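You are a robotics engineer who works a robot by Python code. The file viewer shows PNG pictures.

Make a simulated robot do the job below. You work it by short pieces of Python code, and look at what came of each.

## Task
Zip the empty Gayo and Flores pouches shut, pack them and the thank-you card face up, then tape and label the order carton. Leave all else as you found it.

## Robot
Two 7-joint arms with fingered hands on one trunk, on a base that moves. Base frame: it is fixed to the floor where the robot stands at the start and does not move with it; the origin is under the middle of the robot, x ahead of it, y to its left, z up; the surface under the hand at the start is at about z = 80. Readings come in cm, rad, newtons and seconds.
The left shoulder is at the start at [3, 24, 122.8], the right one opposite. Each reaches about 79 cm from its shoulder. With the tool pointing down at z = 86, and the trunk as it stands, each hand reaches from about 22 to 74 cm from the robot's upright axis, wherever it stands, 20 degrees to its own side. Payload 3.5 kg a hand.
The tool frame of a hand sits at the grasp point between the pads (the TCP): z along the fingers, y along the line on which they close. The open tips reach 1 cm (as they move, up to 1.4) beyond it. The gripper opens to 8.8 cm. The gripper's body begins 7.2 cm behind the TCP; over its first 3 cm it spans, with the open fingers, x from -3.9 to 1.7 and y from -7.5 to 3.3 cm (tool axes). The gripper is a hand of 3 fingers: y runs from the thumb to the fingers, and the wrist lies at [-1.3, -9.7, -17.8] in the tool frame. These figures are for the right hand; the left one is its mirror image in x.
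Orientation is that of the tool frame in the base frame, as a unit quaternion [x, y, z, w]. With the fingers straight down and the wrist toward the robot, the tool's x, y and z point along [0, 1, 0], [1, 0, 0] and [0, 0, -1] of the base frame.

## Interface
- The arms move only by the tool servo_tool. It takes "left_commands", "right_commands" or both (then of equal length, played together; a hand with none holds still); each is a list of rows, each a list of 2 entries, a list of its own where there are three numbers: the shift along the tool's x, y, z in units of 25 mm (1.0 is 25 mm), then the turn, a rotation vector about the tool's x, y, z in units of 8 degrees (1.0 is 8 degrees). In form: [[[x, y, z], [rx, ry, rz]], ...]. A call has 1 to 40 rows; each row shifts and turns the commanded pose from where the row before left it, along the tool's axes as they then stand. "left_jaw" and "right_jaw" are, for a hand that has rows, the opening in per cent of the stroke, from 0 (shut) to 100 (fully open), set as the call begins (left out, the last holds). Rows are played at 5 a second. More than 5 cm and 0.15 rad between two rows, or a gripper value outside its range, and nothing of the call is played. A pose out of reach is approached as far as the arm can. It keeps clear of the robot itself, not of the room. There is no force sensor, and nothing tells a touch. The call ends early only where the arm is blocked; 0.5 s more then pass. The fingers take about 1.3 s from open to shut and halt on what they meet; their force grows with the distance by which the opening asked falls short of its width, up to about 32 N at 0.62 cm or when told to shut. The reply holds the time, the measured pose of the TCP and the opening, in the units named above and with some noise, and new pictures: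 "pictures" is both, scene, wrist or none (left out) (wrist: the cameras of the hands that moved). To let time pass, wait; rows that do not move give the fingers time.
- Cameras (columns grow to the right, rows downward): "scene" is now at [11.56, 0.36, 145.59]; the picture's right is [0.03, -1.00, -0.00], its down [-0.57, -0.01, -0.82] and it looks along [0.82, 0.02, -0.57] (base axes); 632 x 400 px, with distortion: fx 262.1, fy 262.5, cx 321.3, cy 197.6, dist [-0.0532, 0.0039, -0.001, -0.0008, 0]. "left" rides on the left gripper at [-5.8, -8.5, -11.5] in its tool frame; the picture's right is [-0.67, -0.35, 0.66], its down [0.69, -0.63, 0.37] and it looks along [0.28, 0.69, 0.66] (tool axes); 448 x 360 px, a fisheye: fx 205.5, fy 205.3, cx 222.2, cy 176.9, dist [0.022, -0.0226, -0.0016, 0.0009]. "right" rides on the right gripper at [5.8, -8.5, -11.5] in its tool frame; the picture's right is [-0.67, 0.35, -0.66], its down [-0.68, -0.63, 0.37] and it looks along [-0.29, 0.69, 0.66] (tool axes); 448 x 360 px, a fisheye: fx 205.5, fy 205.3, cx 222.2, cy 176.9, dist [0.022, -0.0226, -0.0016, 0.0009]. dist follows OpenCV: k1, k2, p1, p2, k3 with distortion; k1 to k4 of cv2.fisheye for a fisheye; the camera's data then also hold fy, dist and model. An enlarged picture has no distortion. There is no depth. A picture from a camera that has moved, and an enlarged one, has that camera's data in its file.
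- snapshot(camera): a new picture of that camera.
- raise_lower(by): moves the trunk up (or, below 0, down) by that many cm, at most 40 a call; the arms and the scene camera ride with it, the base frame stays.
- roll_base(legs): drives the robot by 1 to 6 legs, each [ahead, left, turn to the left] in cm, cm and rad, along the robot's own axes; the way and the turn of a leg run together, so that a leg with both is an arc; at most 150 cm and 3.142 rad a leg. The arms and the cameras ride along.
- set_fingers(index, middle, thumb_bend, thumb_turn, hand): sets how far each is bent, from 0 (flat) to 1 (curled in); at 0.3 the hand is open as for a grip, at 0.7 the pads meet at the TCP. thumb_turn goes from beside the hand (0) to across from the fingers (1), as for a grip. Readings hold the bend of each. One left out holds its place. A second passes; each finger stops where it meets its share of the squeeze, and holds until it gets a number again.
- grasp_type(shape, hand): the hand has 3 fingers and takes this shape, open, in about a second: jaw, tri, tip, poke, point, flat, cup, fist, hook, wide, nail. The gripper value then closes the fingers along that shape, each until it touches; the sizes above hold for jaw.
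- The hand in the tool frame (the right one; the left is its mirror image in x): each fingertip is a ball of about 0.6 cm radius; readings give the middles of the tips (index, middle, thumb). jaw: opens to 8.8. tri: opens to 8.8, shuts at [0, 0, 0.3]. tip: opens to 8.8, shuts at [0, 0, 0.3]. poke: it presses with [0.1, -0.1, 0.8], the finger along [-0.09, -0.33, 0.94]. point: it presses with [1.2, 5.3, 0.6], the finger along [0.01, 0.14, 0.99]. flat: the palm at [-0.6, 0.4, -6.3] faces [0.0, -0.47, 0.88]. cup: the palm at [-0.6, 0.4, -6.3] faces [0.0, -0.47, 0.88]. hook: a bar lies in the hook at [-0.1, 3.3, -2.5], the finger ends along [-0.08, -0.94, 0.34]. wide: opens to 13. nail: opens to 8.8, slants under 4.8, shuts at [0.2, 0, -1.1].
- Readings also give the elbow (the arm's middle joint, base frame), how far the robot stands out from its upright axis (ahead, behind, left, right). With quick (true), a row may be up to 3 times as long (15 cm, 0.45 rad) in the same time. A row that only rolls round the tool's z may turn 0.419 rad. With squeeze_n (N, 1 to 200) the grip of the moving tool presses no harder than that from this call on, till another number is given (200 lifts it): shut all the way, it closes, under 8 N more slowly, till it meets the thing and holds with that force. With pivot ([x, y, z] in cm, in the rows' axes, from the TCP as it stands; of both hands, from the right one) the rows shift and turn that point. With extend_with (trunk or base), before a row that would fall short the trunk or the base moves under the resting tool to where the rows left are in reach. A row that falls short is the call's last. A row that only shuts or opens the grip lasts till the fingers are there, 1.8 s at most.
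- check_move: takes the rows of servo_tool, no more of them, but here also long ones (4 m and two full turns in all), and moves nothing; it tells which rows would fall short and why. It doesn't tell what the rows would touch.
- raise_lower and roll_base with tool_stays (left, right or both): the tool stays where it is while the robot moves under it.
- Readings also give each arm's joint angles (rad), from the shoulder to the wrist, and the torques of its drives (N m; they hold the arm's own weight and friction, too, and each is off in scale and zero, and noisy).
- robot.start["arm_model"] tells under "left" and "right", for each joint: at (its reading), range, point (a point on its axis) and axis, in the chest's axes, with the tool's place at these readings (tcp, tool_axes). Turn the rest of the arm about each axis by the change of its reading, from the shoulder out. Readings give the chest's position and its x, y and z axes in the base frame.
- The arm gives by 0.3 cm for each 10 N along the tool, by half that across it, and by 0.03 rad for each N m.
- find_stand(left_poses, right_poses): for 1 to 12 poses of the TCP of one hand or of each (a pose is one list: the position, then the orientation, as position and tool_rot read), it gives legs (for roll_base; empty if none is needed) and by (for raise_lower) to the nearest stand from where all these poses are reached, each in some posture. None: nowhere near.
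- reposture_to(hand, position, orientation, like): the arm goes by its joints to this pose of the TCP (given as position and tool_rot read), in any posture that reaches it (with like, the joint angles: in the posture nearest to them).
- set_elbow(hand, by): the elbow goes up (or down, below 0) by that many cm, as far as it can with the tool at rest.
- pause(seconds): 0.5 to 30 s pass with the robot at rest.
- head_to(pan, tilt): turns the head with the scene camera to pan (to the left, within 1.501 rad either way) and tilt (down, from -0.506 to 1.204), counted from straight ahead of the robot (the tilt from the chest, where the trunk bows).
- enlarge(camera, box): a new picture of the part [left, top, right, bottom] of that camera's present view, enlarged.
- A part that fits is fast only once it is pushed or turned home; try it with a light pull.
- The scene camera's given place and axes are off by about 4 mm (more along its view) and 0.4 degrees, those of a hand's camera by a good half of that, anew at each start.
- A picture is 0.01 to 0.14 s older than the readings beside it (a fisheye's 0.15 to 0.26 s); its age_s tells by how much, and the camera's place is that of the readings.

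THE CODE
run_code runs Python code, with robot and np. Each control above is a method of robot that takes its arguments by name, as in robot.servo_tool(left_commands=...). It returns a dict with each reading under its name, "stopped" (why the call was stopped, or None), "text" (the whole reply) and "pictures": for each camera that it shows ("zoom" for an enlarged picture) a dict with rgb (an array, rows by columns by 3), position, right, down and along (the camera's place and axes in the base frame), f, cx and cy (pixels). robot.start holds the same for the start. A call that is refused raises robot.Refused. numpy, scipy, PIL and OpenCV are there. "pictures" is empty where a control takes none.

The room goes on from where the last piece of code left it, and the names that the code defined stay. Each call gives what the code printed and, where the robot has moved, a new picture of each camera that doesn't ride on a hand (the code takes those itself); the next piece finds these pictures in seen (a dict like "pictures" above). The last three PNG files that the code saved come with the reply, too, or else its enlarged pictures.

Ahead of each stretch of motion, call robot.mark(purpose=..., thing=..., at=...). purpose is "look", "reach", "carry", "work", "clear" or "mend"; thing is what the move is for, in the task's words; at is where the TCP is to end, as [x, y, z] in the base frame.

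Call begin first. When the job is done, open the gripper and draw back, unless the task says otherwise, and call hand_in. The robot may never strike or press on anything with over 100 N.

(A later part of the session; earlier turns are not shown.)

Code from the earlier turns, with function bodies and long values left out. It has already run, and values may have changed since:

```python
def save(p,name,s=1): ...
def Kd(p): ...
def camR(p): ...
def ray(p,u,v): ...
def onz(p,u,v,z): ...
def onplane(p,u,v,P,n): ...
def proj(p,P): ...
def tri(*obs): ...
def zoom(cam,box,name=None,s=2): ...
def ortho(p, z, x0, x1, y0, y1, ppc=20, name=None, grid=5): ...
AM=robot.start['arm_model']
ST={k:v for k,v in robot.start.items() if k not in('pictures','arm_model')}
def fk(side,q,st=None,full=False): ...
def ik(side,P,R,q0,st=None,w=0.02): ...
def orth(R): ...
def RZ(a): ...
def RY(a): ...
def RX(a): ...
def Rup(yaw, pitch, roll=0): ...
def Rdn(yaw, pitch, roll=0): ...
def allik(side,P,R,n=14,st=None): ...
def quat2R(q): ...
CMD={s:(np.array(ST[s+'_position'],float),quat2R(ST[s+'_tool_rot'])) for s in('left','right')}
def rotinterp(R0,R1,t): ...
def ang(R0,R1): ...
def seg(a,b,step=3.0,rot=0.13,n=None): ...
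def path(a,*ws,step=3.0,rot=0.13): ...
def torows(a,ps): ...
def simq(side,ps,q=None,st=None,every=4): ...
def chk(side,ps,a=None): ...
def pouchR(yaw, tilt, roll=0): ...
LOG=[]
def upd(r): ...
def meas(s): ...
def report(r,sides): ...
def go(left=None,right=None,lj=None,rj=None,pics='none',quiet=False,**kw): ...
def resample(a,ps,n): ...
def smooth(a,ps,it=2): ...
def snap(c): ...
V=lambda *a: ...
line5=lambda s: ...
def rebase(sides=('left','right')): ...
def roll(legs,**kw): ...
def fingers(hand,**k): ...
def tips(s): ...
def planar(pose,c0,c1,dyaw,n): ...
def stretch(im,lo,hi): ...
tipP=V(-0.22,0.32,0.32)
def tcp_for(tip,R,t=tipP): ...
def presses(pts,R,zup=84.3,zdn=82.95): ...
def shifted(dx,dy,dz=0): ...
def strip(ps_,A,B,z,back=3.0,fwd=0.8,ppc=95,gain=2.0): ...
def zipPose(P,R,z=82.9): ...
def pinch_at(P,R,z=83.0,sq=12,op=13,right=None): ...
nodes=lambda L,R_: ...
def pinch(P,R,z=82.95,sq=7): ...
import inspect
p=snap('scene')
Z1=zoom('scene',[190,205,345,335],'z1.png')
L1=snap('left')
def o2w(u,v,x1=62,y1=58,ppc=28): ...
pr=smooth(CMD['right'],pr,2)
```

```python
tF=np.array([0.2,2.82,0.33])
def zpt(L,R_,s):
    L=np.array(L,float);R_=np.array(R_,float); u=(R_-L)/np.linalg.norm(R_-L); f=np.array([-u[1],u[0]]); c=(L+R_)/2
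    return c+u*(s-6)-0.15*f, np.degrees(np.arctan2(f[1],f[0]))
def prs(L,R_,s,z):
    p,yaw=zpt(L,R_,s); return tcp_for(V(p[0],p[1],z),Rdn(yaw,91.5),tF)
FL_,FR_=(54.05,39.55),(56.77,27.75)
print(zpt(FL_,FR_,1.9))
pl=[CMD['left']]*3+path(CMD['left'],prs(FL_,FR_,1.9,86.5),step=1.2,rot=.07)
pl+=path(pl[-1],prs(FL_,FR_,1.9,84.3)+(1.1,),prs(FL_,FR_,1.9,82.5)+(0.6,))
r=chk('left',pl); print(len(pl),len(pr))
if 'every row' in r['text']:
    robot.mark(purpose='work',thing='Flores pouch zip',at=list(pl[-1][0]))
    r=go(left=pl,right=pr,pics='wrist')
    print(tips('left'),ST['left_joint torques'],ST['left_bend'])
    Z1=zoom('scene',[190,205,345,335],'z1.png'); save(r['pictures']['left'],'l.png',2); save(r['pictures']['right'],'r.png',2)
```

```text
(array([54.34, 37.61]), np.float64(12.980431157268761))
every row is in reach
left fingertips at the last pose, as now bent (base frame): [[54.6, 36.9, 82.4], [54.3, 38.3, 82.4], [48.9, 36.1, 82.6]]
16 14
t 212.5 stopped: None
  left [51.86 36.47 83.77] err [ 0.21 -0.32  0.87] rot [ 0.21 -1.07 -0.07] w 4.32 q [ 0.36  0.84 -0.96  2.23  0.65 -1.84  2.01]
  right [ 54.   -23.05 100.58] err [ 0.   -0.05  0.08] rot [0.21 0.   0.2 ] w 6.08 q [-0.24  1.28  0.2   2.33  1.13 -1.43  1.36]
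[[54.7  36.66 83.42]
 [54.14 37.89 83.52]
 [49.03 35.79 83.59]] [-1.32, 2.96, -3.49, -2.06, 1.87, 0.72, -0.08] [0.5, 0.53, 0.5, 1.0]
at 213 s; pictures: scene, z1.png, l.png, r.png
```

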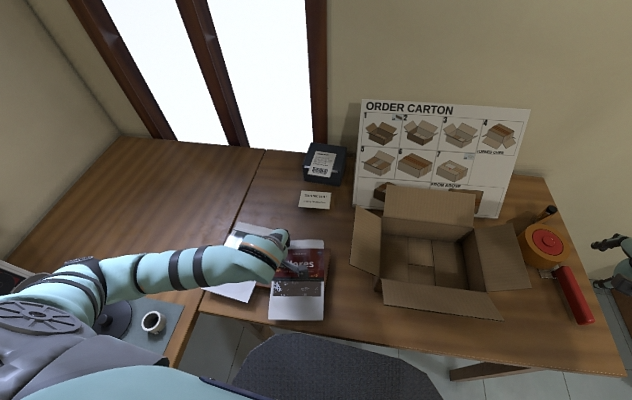

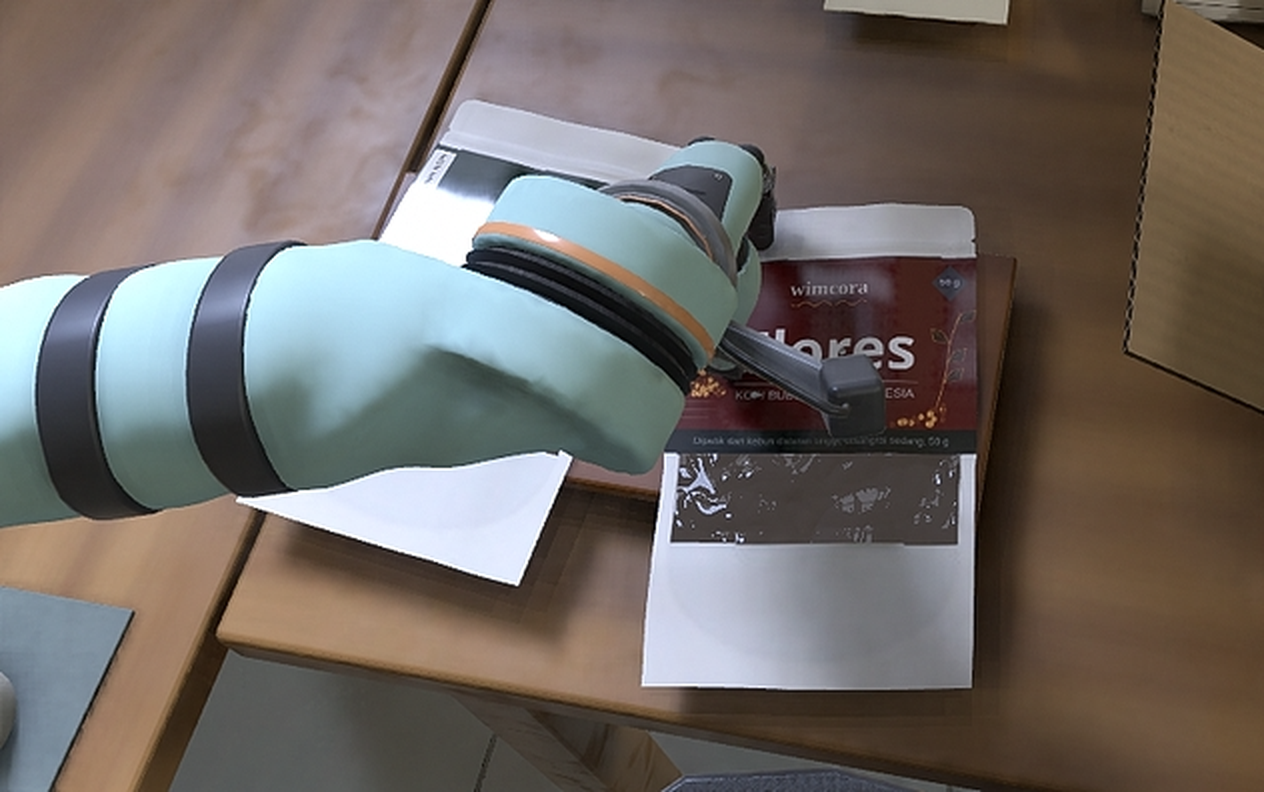

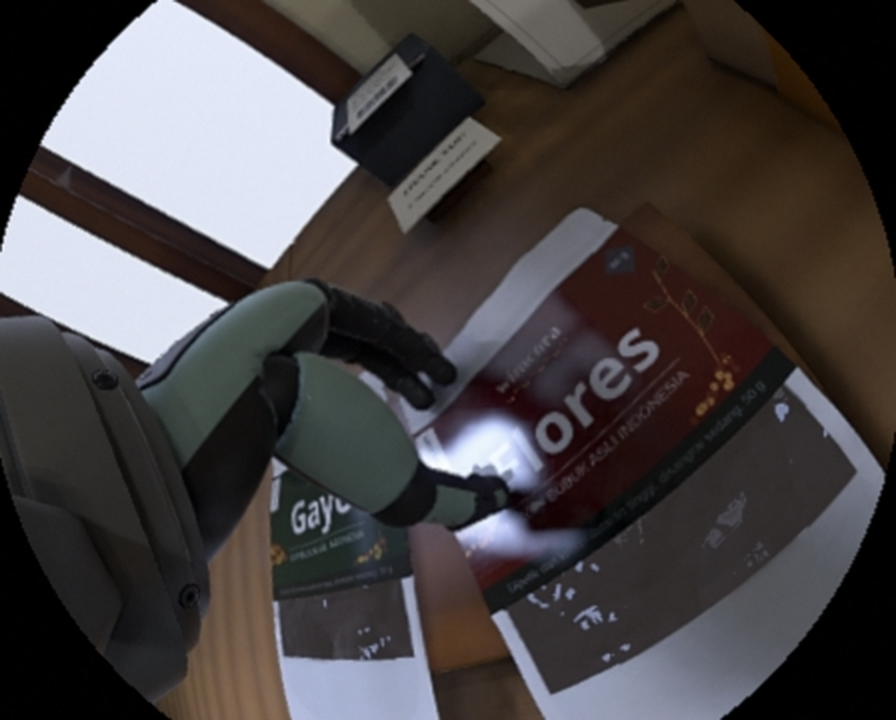

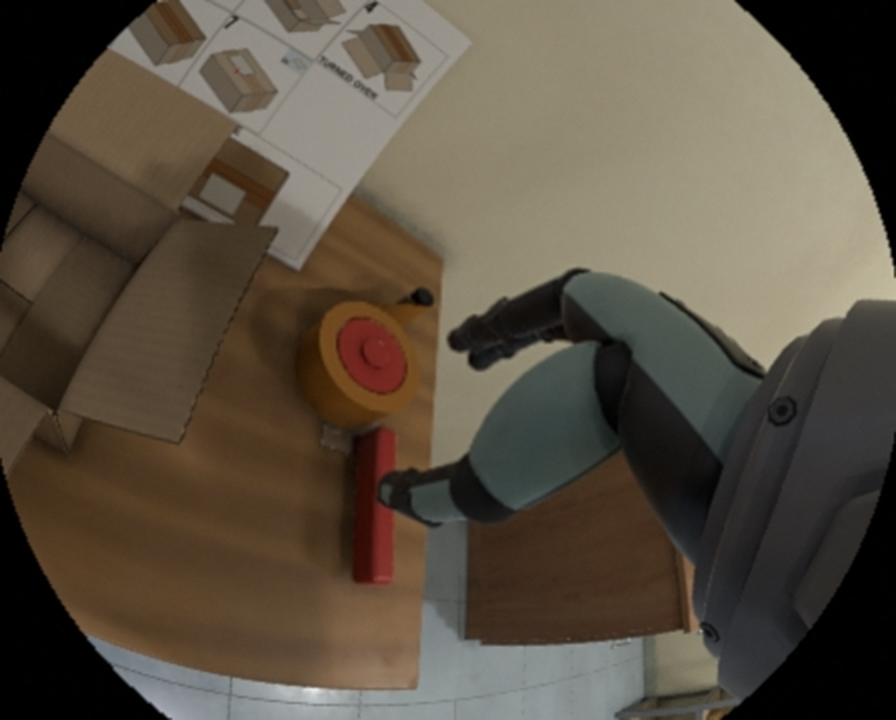

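```python
RG2=zoom('right',[120,120,270,310],'rg.png')
FL_,FR_=(54.3,39.55),(57.0,27.75)
pl=path(CMD['left'],prs((54.05,39.55),(56.77,27.75),1.9,84.4)+(1.0,),prs(FL_,FR_,4.5,84.8)+(1.5,))
robot.mark(purpose='work',thing='Flores pouch zip',at=list(prs(FL_,FR_,4.5,82.5)[0]))
r=go(left=pl,pics='wrist')
Z1=zoom('scene',[190,205,345,335]); ortho(Z1,83.0,32,62,18,58,ppc=28,name='o1.png',grid=2)
L1=zoom('left',[170,80,370,260]); ortho(L1,83.0,46,60,24,44,ppc=50,name='o2.png',grid=1); print(tips('left'))
```

```text
t 218.2 stopped: None
  left [52.52 34.28 85.21] err [0.05 0.02 0.01] rot [-0.22 -0.14  0.19] w 4.32 q [ 0.41  0.76 -0.95  2.23  0.74 -1.97  2.05]
[[55.31 34.38 84.76]
 [55.   35.88 84.85]
 [49.63 33.72 84.95]]
at 218 s; pictures: scene, rg.png, o1.png, o2.png
```

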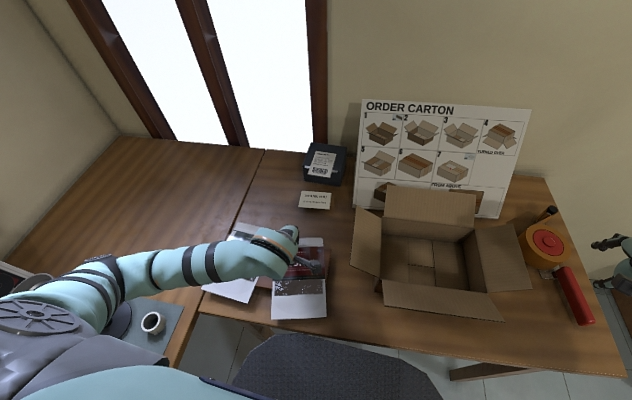

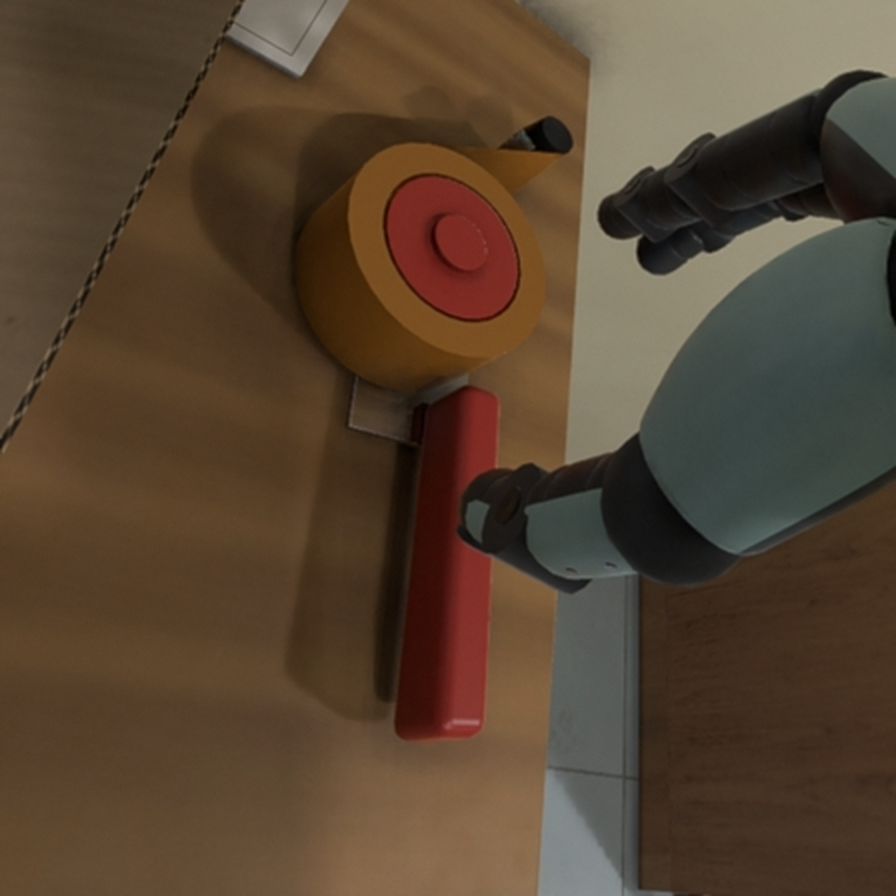

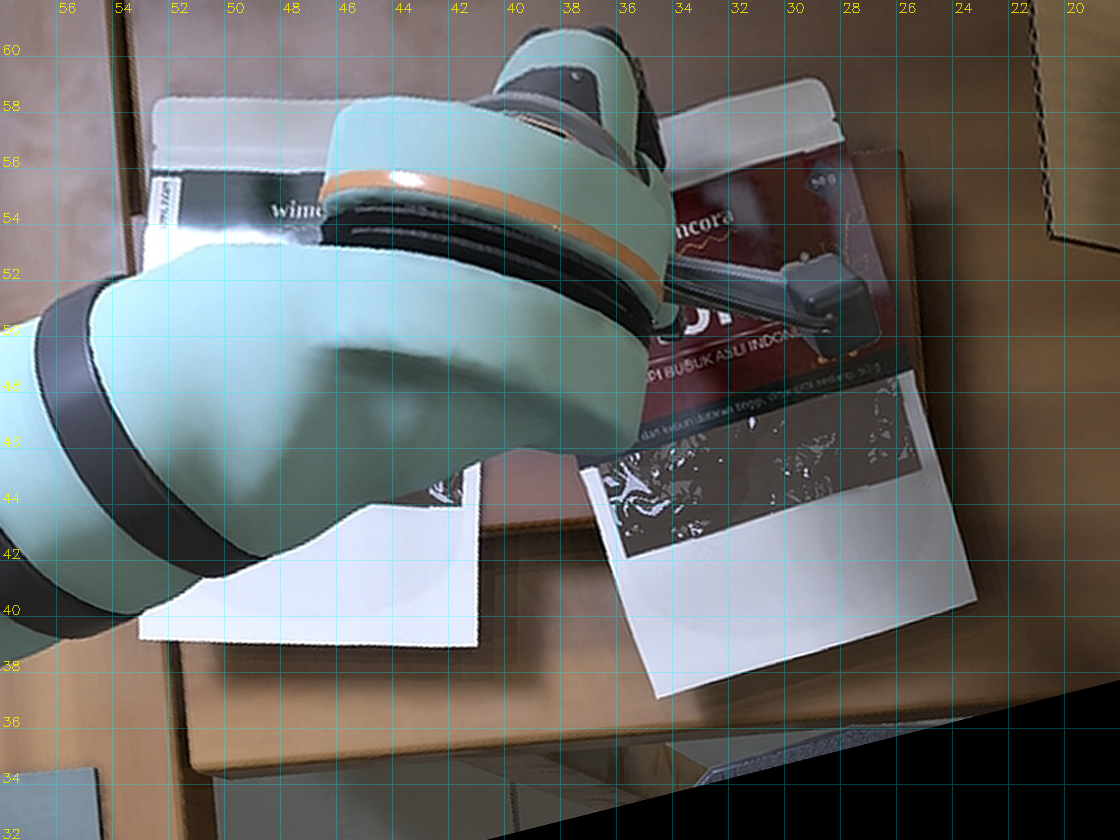

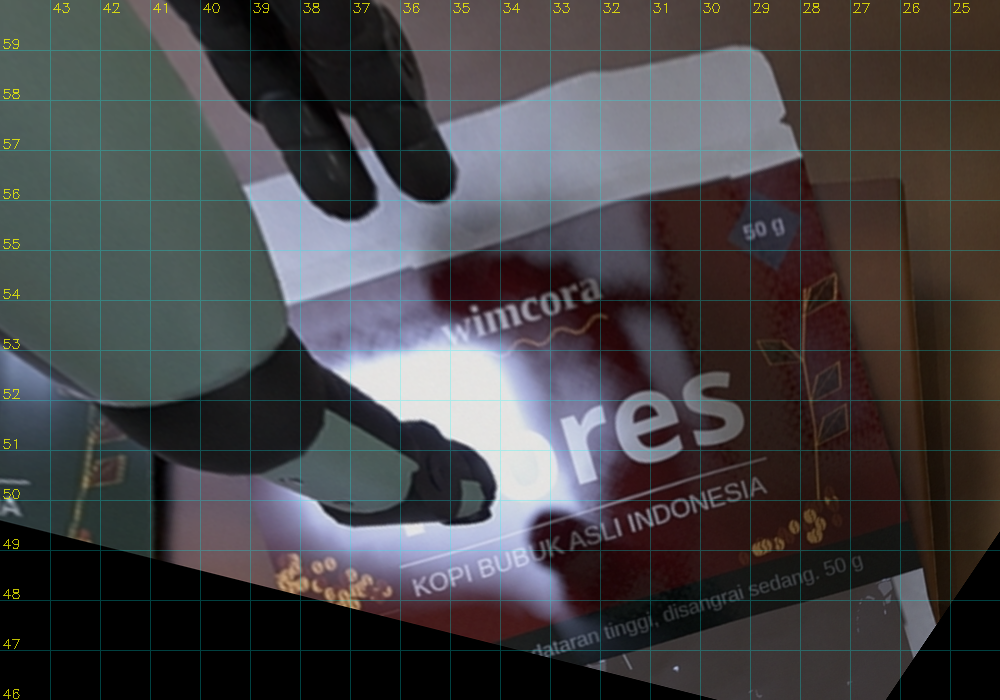

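```python
def jac(side,q,st=None):
    q=np.array(q,float); p0,R0=fk(side,q,st)[:2]; J=np.zeros((6,7))
    from scipy.spatial.transform import Rotation as Ro
    for i in range(7):
        d=q.copy(); d[i]+=1e-4; p,R=fk(side,d,st)[:2]; J[:3,i]=(p-p0)/1e-4/100; J[3:,i]=Ro.from_matrix(R@R0.T).as_rotvec()/1e-4
    return J
def force(side,a,b):
    J=jac(side,b[side+'_joint angles'])[:3]; dt=np.array(b[side+'_joint torques'])-np.array(a[side+'_joint torques'])
    return np.linalg.lstsq(J.T,-dt,rcond=None)[0]
print(force('left',LOG[-1],LOG[-2]))
```

```text
[ 0.46  0.56 27.64]
at 218 s; pictures: none, as the robot has not moved
```

```python
FL_,FR_=(54.3,39.85),(57.65,28.3)
a=prs(FL_,FR_,4.5,83.28)
pl=path(CMD['left'],a+(0.7,))
c0=V(55.83,34.04,83); c1=V(54.5,34.0,83)
pl+=planar(a,c0,c1,-11.5,6)
b=pl[-1]; pl+=[(b[0]+V(0,0,-0.6),b[1]),(b[0]+V(0,0,-0.6),b[1]),(b[0]+V(0,0,0.4),b[1])]
pl+=path(pl[-1],(b[0]+V(0.2,-2.7,1.5),b[1],1.6))
r=chk('left',pl)
if 'every row' in r['text']:
    r=go(left=pl,pics='wrist')
    Z1=zoom('scene',[190,205,345,335]); ortho(Z1,83.0,32,62,18,58,ppc=28,name='o1.png',grid=2)
    L1=zoom('left',[170,80,370,260]); ortho(L1,83.0,46,60,24,44,ppc=50,name='o2.png',grid=1); print(tips('left'))
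```

```text
every row is in reach
left fingertips at the last pose, as now bent (base frame): [[54.7, 32.1, 84.7], [54.6, 33.5, 84.8], [49.0, 32.2, 84.9]]
t 221.5 stopped: None
  left [52.04 32.38 85.14] err [ 0.25  0.02 -0.04] rot [-0.18  0.03  0.03] w 4.4 q [ 0.44  0.77 -1.    2.24  0.72 -1.88  1.94]
[[54.69 32.1  84.81]
 [54.73 33.6  84.77]
 [49.15 32.12 84.91]]
at 221 s; pictures: scene, o1.png, o2.png
```

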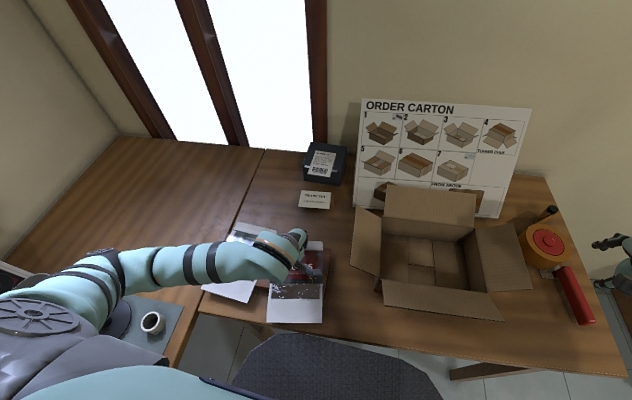

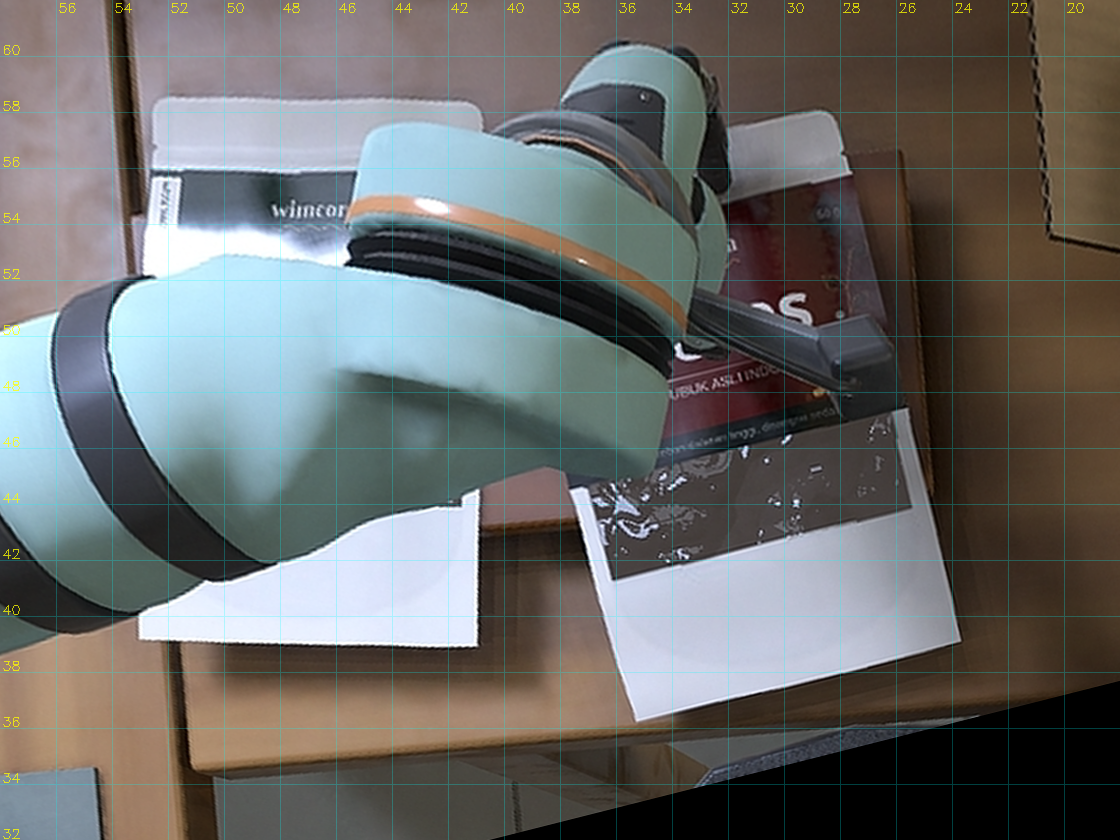

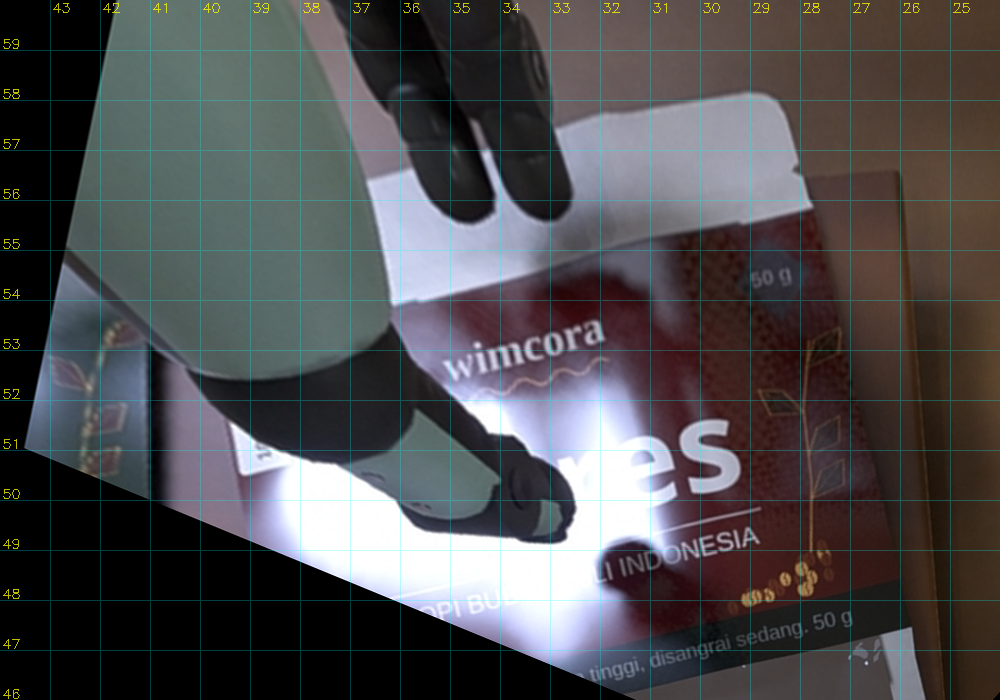

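```python
def press_rows(a0,L,R_,s,back=0.5,z=82.65):
    a=prs(L,R_,s,84.3); f=a[1][:,1].copy(); f[2]=0
    pl=path(a0,a+(1.6,))
    for zz,bk in((83.45,0),(z+.25,.6),(z,1),(z,1),(83.5,1),(84.5,1)):
        q=prs(L,R_,s,zz); pl.append((q[0]-f*back*bk,q[1]))
    return pl
FL_,FR_=(53.75,39.6),(56.55,27.95)
pl=press_rows(CMD['left'],FL_,FR_,7.3,back=0.6)
FL2,FR2=(53.55,39.6),(56.35,27.95)
pl+=path(pl[-1],prs(FL2,FR2,10.0,84.7))
r=chk('left',pl)
if 'every row' in r['text']:
    r=go(left=pl,pics='wrist')
    Z1=zoom('scene',[190,205,345,335]); ortho(Z1,83.0,32,62,18,58,ppc=28,name='o1.png',grid=2)
    L1=zoom('left',[170,80,370,260]); ortho(L1,83.0,46,60,24,44,ppc=50,name='o2.png',grid=1); print(tips('left'))
```

```text
every row is in reach
left fingertips at the last pose, as now bent (base frame): [[55.9, 29.2, 84.7], [55.6, 30.5, 84.7], [50.3, 28.3, 84.8]]
t 223.9 stopped: None
  left [53.25 29.04 84.99] err [ 0.2   0.04 -0.11] rot [-0.13 -0.21 -0.19] w 4.36 q [ 0.45  0.56 -0.98  2.14  0.74 -2.12  2.11]
[[56.14 29.15 84.59]
 [55.75 30.56 84.58]
 [50.47 28.36 84.88]]
at 224 s; pictures: scene, o1.png, o2.png
```

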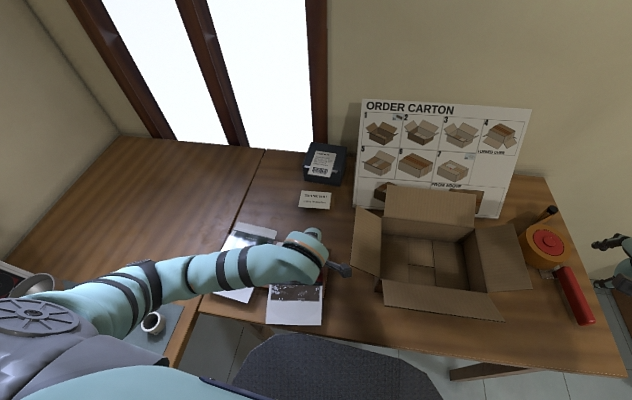

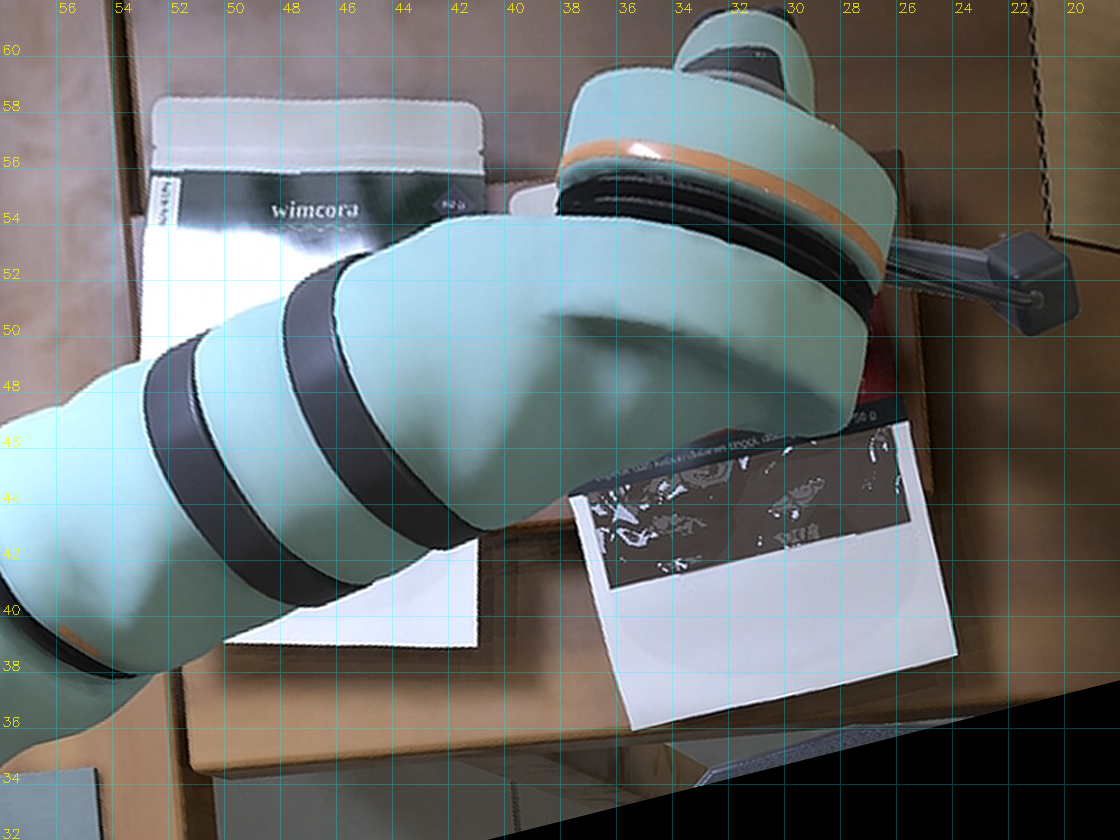

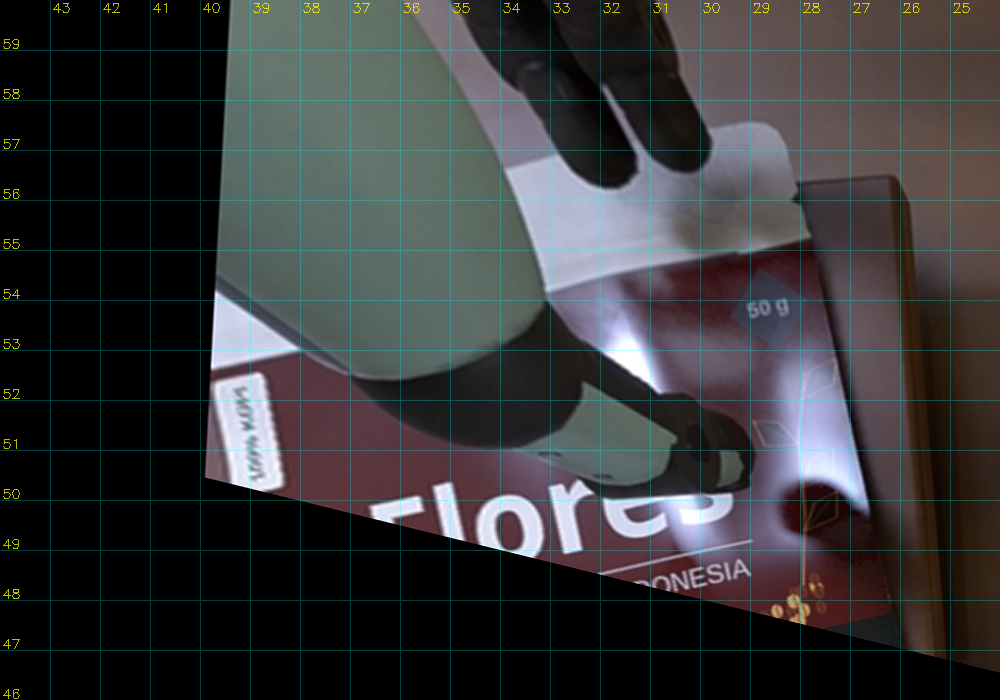

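```python
FL_,FR_=(53.4,39.7),(56.05,28.0)
pl=press_rows(CMD['left'],FL_,FR_,10.0,back=0.5)
g0=tcp_for(V(53.3,46.6,83.3),Rdn(-1,90.6),tF)
p2=path(pl[-1],(pl[-1][0]+V(-0.5,3,1.2),Rdn(11,91.3)),(g0[0]+V(0,-2.5,2.2),Rdn(0,90.8)),(g0[0]+V(0,0,1.1),g0[1]),step=3)
p2+=path(p2[-1],g0+(0.6,))
p2+=planar(g0,V(56.5,46.6,83),V(53.45,46.7,83),5,7)
b=p2[-1]; p2+=[b,(b[0]+V(0,0,1.2),b[1])]
GL_,GR_=(53.4,52.6),(54.1,40.8)
p2+=path(p2[-1],prs(GL_,GR_,10.0,84.9),step=2)
r=chk('left',pl+p2)
if 'every row' in r['text']:
    r=go(left=pl)
    robot.mark(purpose='work',thing='Gayo pouch zip',at=list(p2[-1][0]))
    r=go(left=p2,pics='wrist')
    Z1=zoom('scene',[190,205,345,335]); ortho(Z1,83.0,32,62,18,58,ppc=28,name='o1.png',grid=2)
    L1=zoom('left',[170,80,370,260]); ortho(L1,83.0,46,60,34,54,ppc=50,name='o2.png',grid=1); print(tips('left'))
```

```text
every row is in reach
left fingertips at the last pose, as now bent (base frame): [[54.0, 42.0, 84.9], [53.9, 43.4, 84.8], [48.3, 42.2, 85.1]]
t 225.9 stopped: None
  left [52.47 29.04 84.76] err [ 0.19  0.05 -0.14] rot [ 0.03 -0.19  0.06] w 4.46 q [ 0.44  0.57 -0.99  2.15  0.73 -2.12  2.11]
t 230.7 stopped: None
  left [51.13 42.39 85.13] err [ 0.09  0.06 -0.17] rot [-0.37  0.19 -0.15] w 4.16 q [ 0.34  1.15 -0.93  2.31  0.65 -1.46  1.77]
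[[53.94 42.03 84.79]
 [53.8  43.45 84.66]
 [48.29 42.25 84.96]]
at 231 s; pictures: scene, o1.png, o2.png
```

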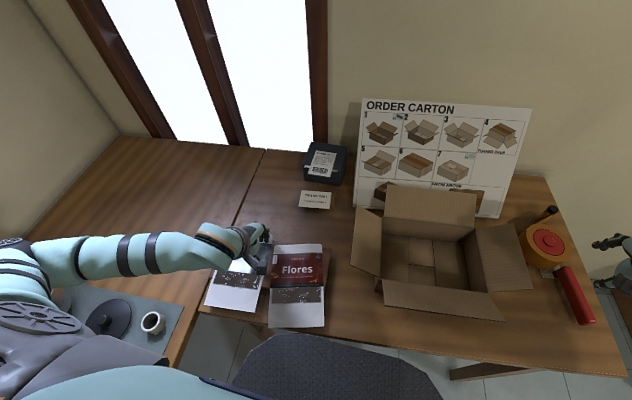

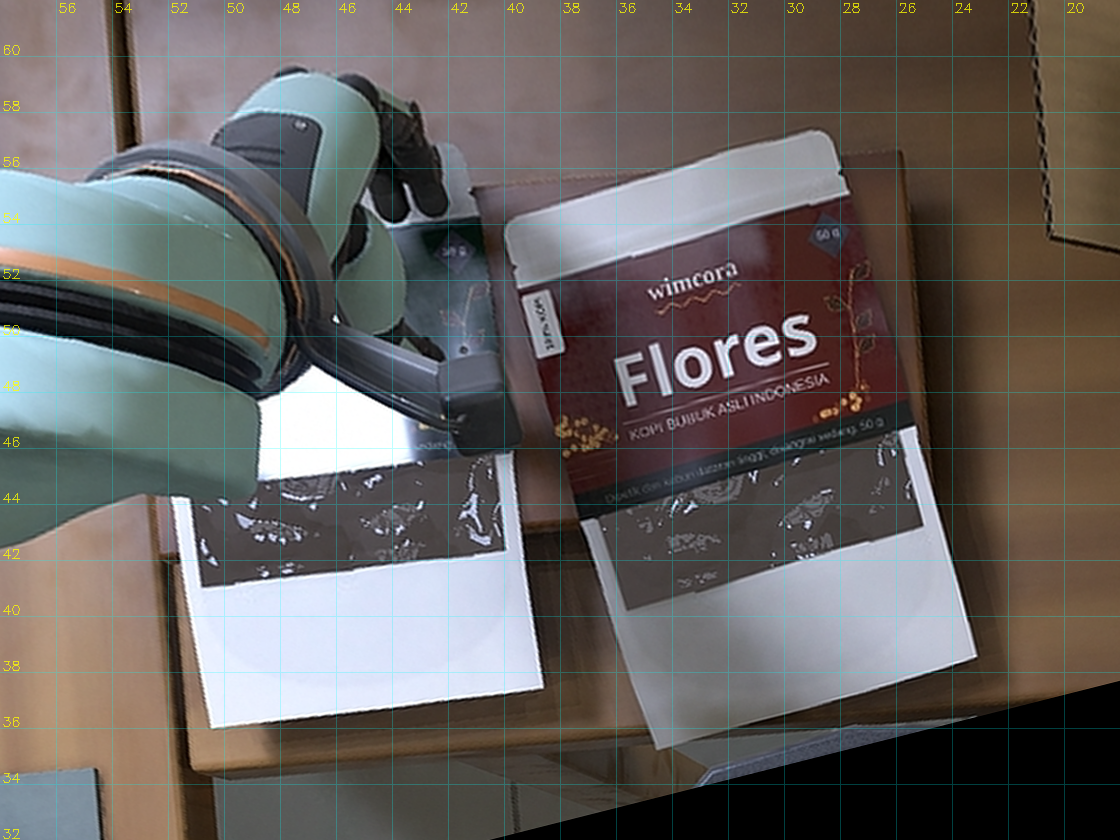

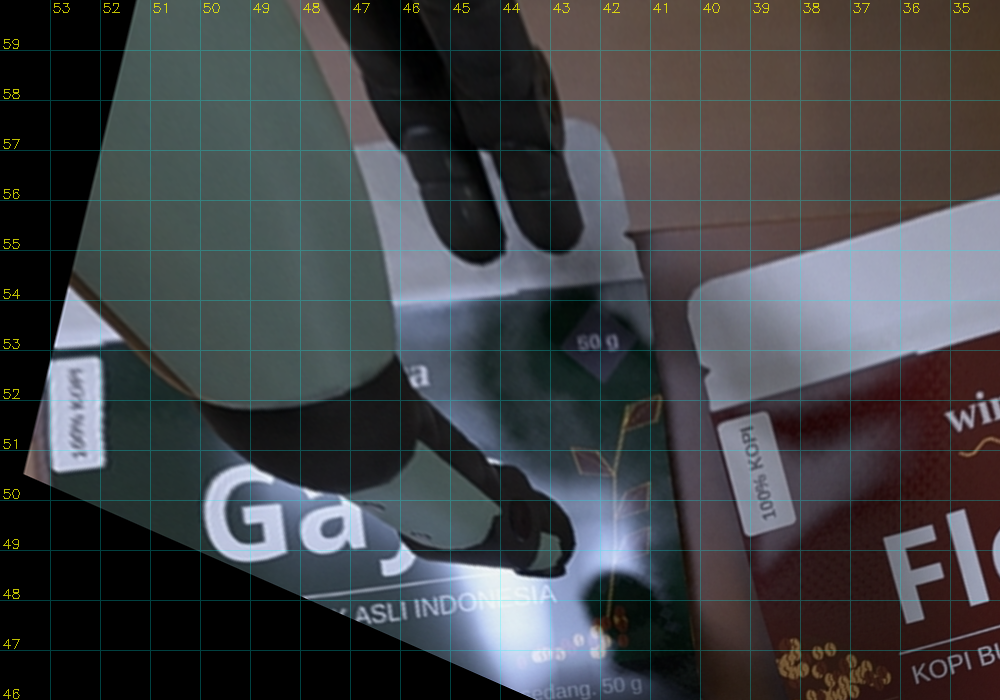

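```python
GL_,GR_=(53.55,52.85),(55.0,41.15)
pl=press_rows(CMD['left'],GL_,GR_,10.0,back=0.35)
GL2,GR2=(53.3,52.85),(54.8,41.15)
pl+=press_rows(pl[-1],GL2,GR2,7.3,back=0.25)
pl+=path(pl[-1],prs(GL2,GR2,4.6,84.7))
r=chk('left',pl)
if 'every row' in r['text']:
    r=go(left=pl,pics='wrist')
    Z1=zoom('scene',[190,205,345,335]); ortho(Z1,83.0,32,62,18,58,ppc=28,name='o1.png',grid=2)
    L1=zoom('left',[170,80,370,260]); ortho(L1,83.0,46,60,36,56,ppc=50,name='o2.png',grid=1); print(tips('left'))
```

```text
every row is in reach
left fingertips at the last pose, as now bent (base frame): [[53.9, 47.7, 84.7], [53.6, 49.1, 84.6], [48.3, 47.5, 84.8]]
t 235.0 stopped: None
  left [51.11 47.81 84.94] err [ 0.15 -0.   -0.16] rot [-0.3  -0.14 -0.08] w 4.43 q [ 0.25  1.29 -0.87  2.28  0.61 -1.29  1.77]
[[53.94 47.64 84.61]
 [53.67 49.05 84.61]
 [48.24 47.49 84.78]]
at 235 s; pictures: scene, o1.png, o2.png
```

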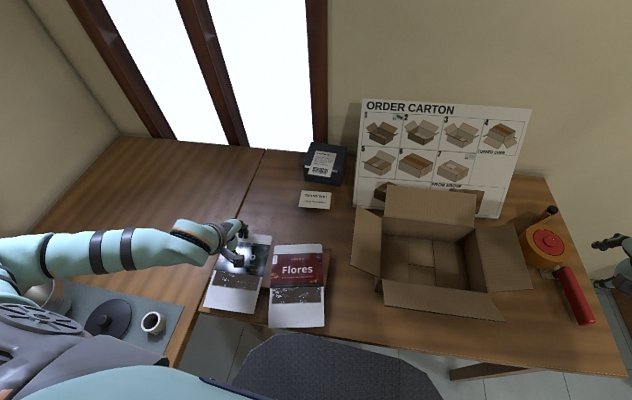

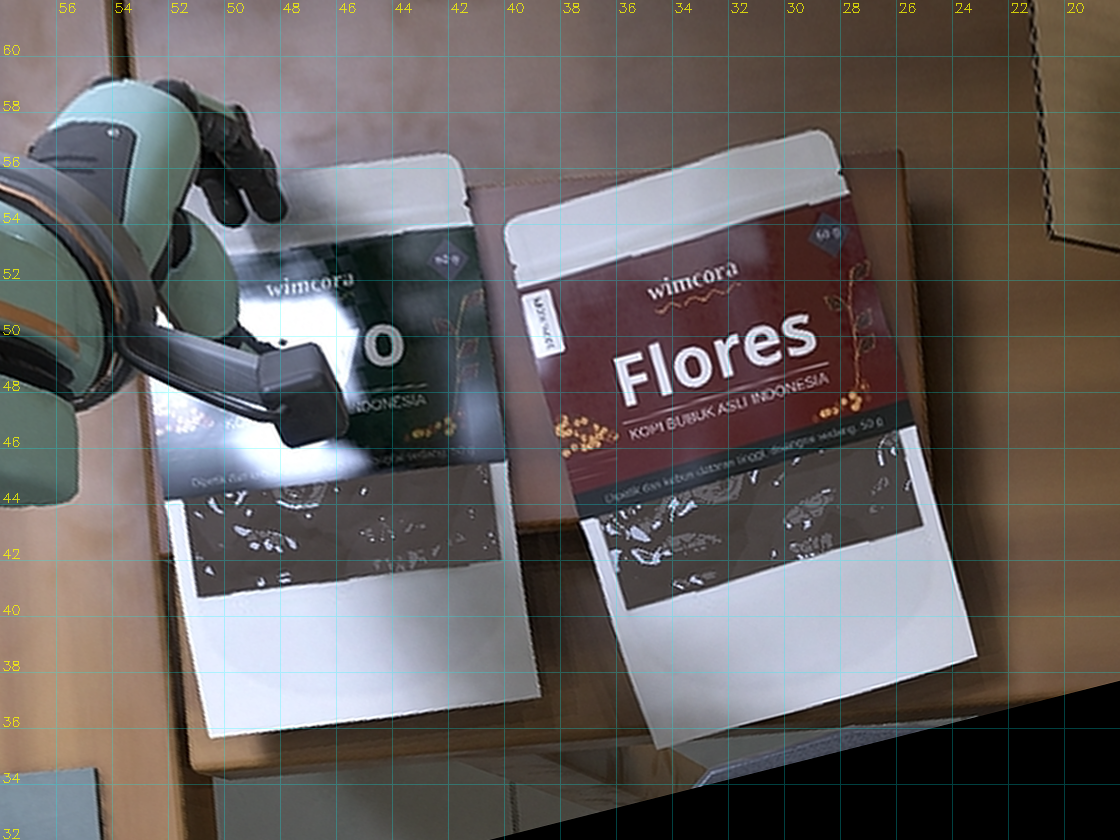

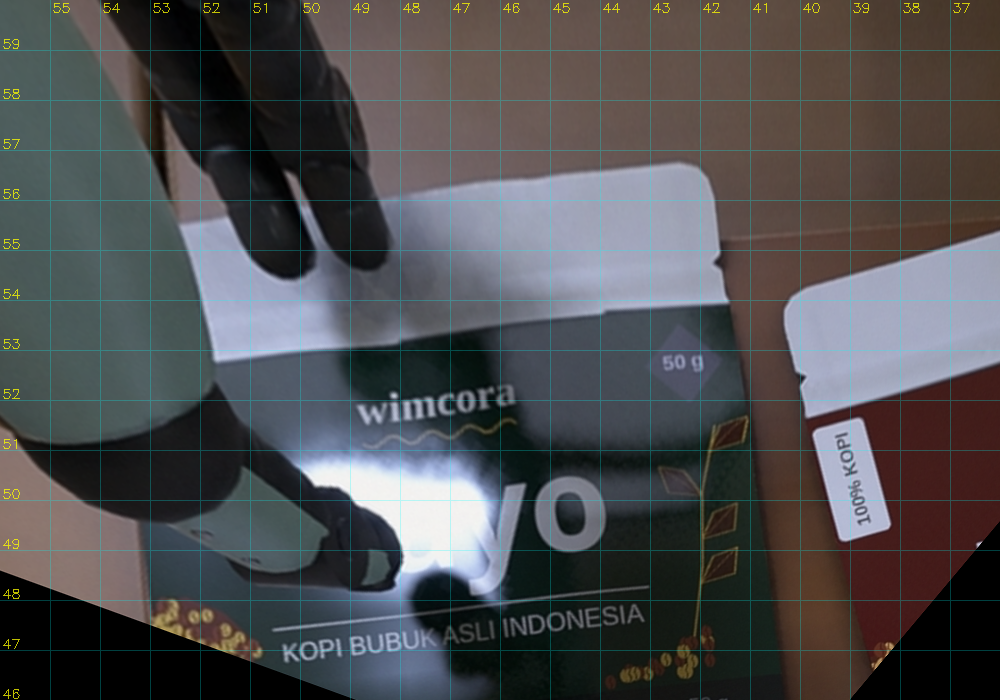

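```python
GL_,GR_=(53.3,53.15),(54.75,41.4)
pl=press_rows(CMD['left'],GL_,GR_,4.7,back=0.15)
GL2,GR2=(53.25,53.15),(54.7,41.4)
pl+=press_rows(pl[-1],GL2,GR2,2.1,back=0.1)
pl+=path(pl[-1],(pl[-1][0]+V(0,0,3),pl[-1][1]),step=1.5)
r=chk('left',pl)
if 'every row' in r['text']:
    r=go(left=pl,pics='wrist')
    Z1=zoom('scene',[190,205,345,335],'z1.png'); ortho(Z1,83.0,32,62,18,58,ppc=28,name='o1.png',grid=2)
    L1=zoom('left',[170,80,370,260]); ortho(L1,83.0,46,60,36,56,ppc=50,name='o2.png',grid=1); print(tips('left'))
```

```text
every row is in reach
left fingertips at the last pose, as now bent (base frame): [[53.4, 50.4, 87.5], [53.2, 51.8, 87.5], [47.7, 50.2, 87.7]]
t 238.7 stopped: None
  left [50.5  50.48 87.79] err [ 0.02 -0.09 -0.11] rot [-0.22 -0.21  0.19] w 4.43 q [ 0.23  1.46 -0.82  2.34  0.65 -1.18  1.76]
[[53.4  50.36 87.26]
 [53.18 51.71 87.35]
 [47.6  50.07 87.53]]
at 239 s; pictures: scene, z1.png, o1.png, o2.png
```

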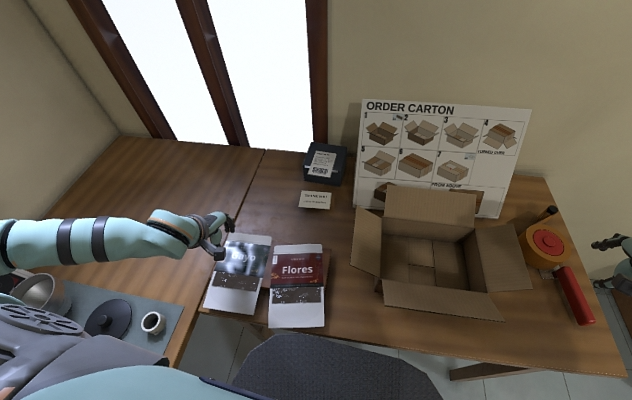

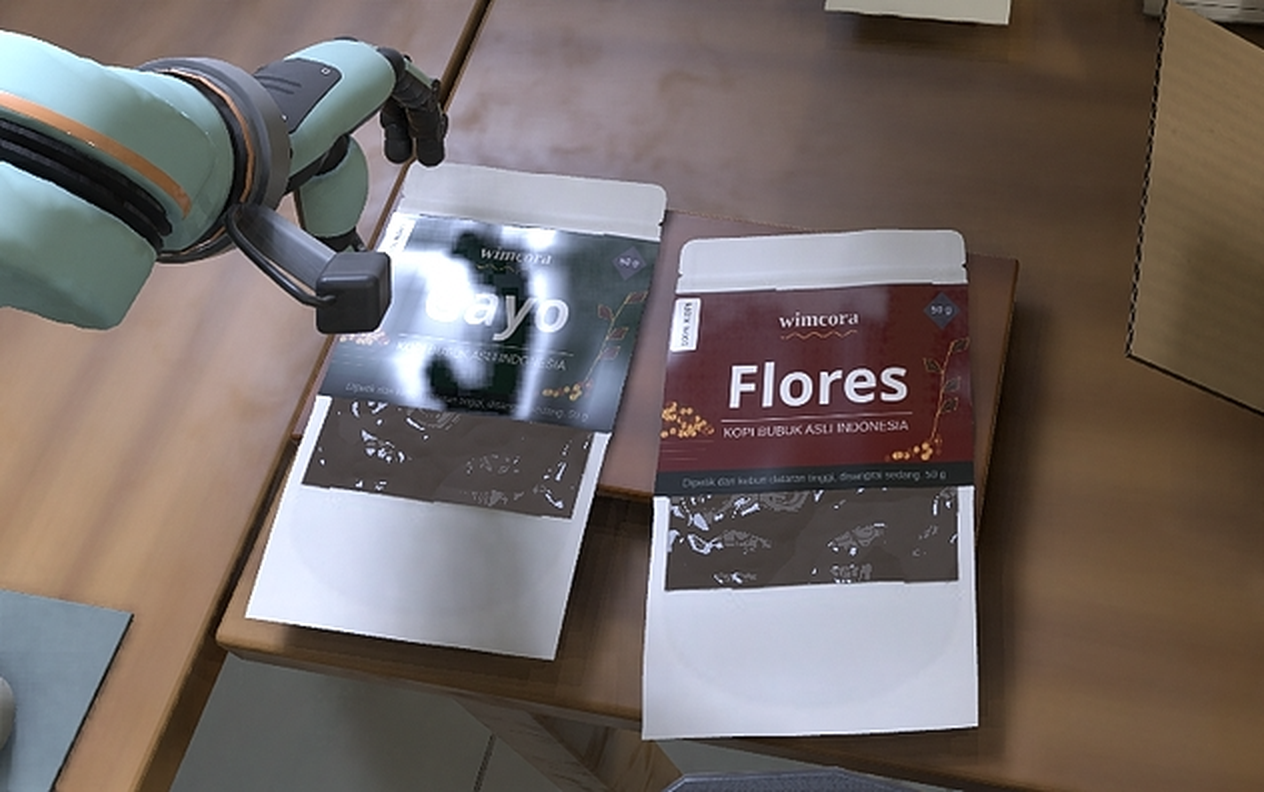

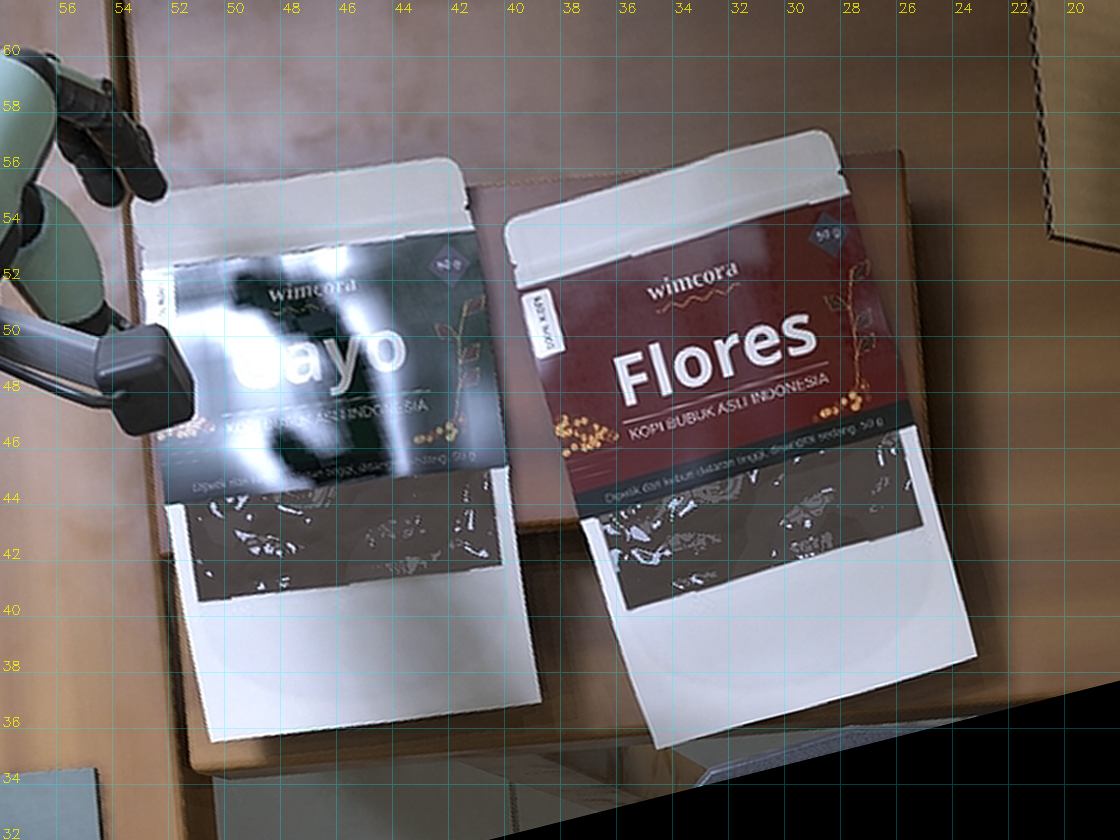

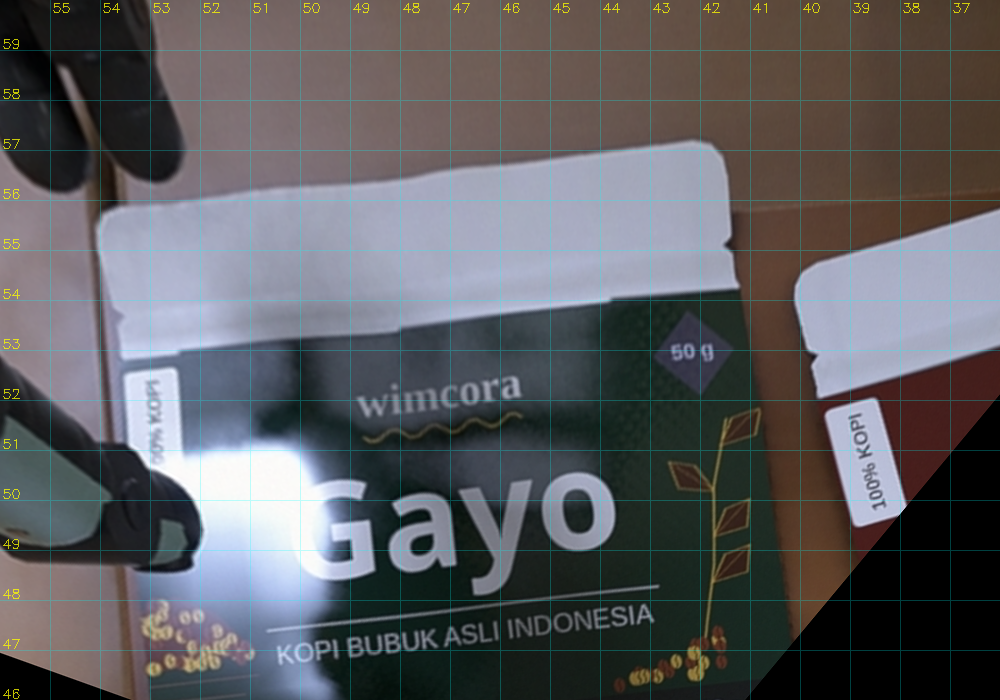

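```python
for s in AM: print(s,AM[s]['range'])
print(np.round(AM['left']['point'],1)); print(np.round(AM['left']['axis'],2))
ZC=zoom('scene',[340,165,545,335],'zc.png')
```

```text
left [[-1.15192, 2.96706], [-0.40143, 2.56563], [-2.56563, 2.56563], [0.03491, 2.51327], [-2.86234, 2.86234], [-2.86234, 2.86234], [-3.00197, 3.00197]]
right [[-1.15192, 2.96706], [-0.40143, 2.56563], [-2.56563, 2.56563], [0.03491, 2.51327], [-2.86234, 2.86234], [-2.86234, 2.86234], [-3.00197, 3.00197]]
[[  3.8  17.2   0.1]
 [  3.9  23.9   0.1]
 [  4.6  28.2  -7.8]
 [  8.9  38.3 -26. ]
 [ 16.7  36.  -20.9]
 [ 28.4  29.1  -7. ]
 [ 32.   29.1 -11.2]]
[[ 0.   -0.96 -0.3 ]
 [ 1.   -0.02  0.07]
 [-0.07 -0.48  0.88]
 [ 0.05 -0.88 -0.47]
 [-0.6   0.35 -0.72]
 [-0.91 -0.39 -0.12]
 [-0.65 -0.    0.76]]
at 239 s; pictures: zc.png
```

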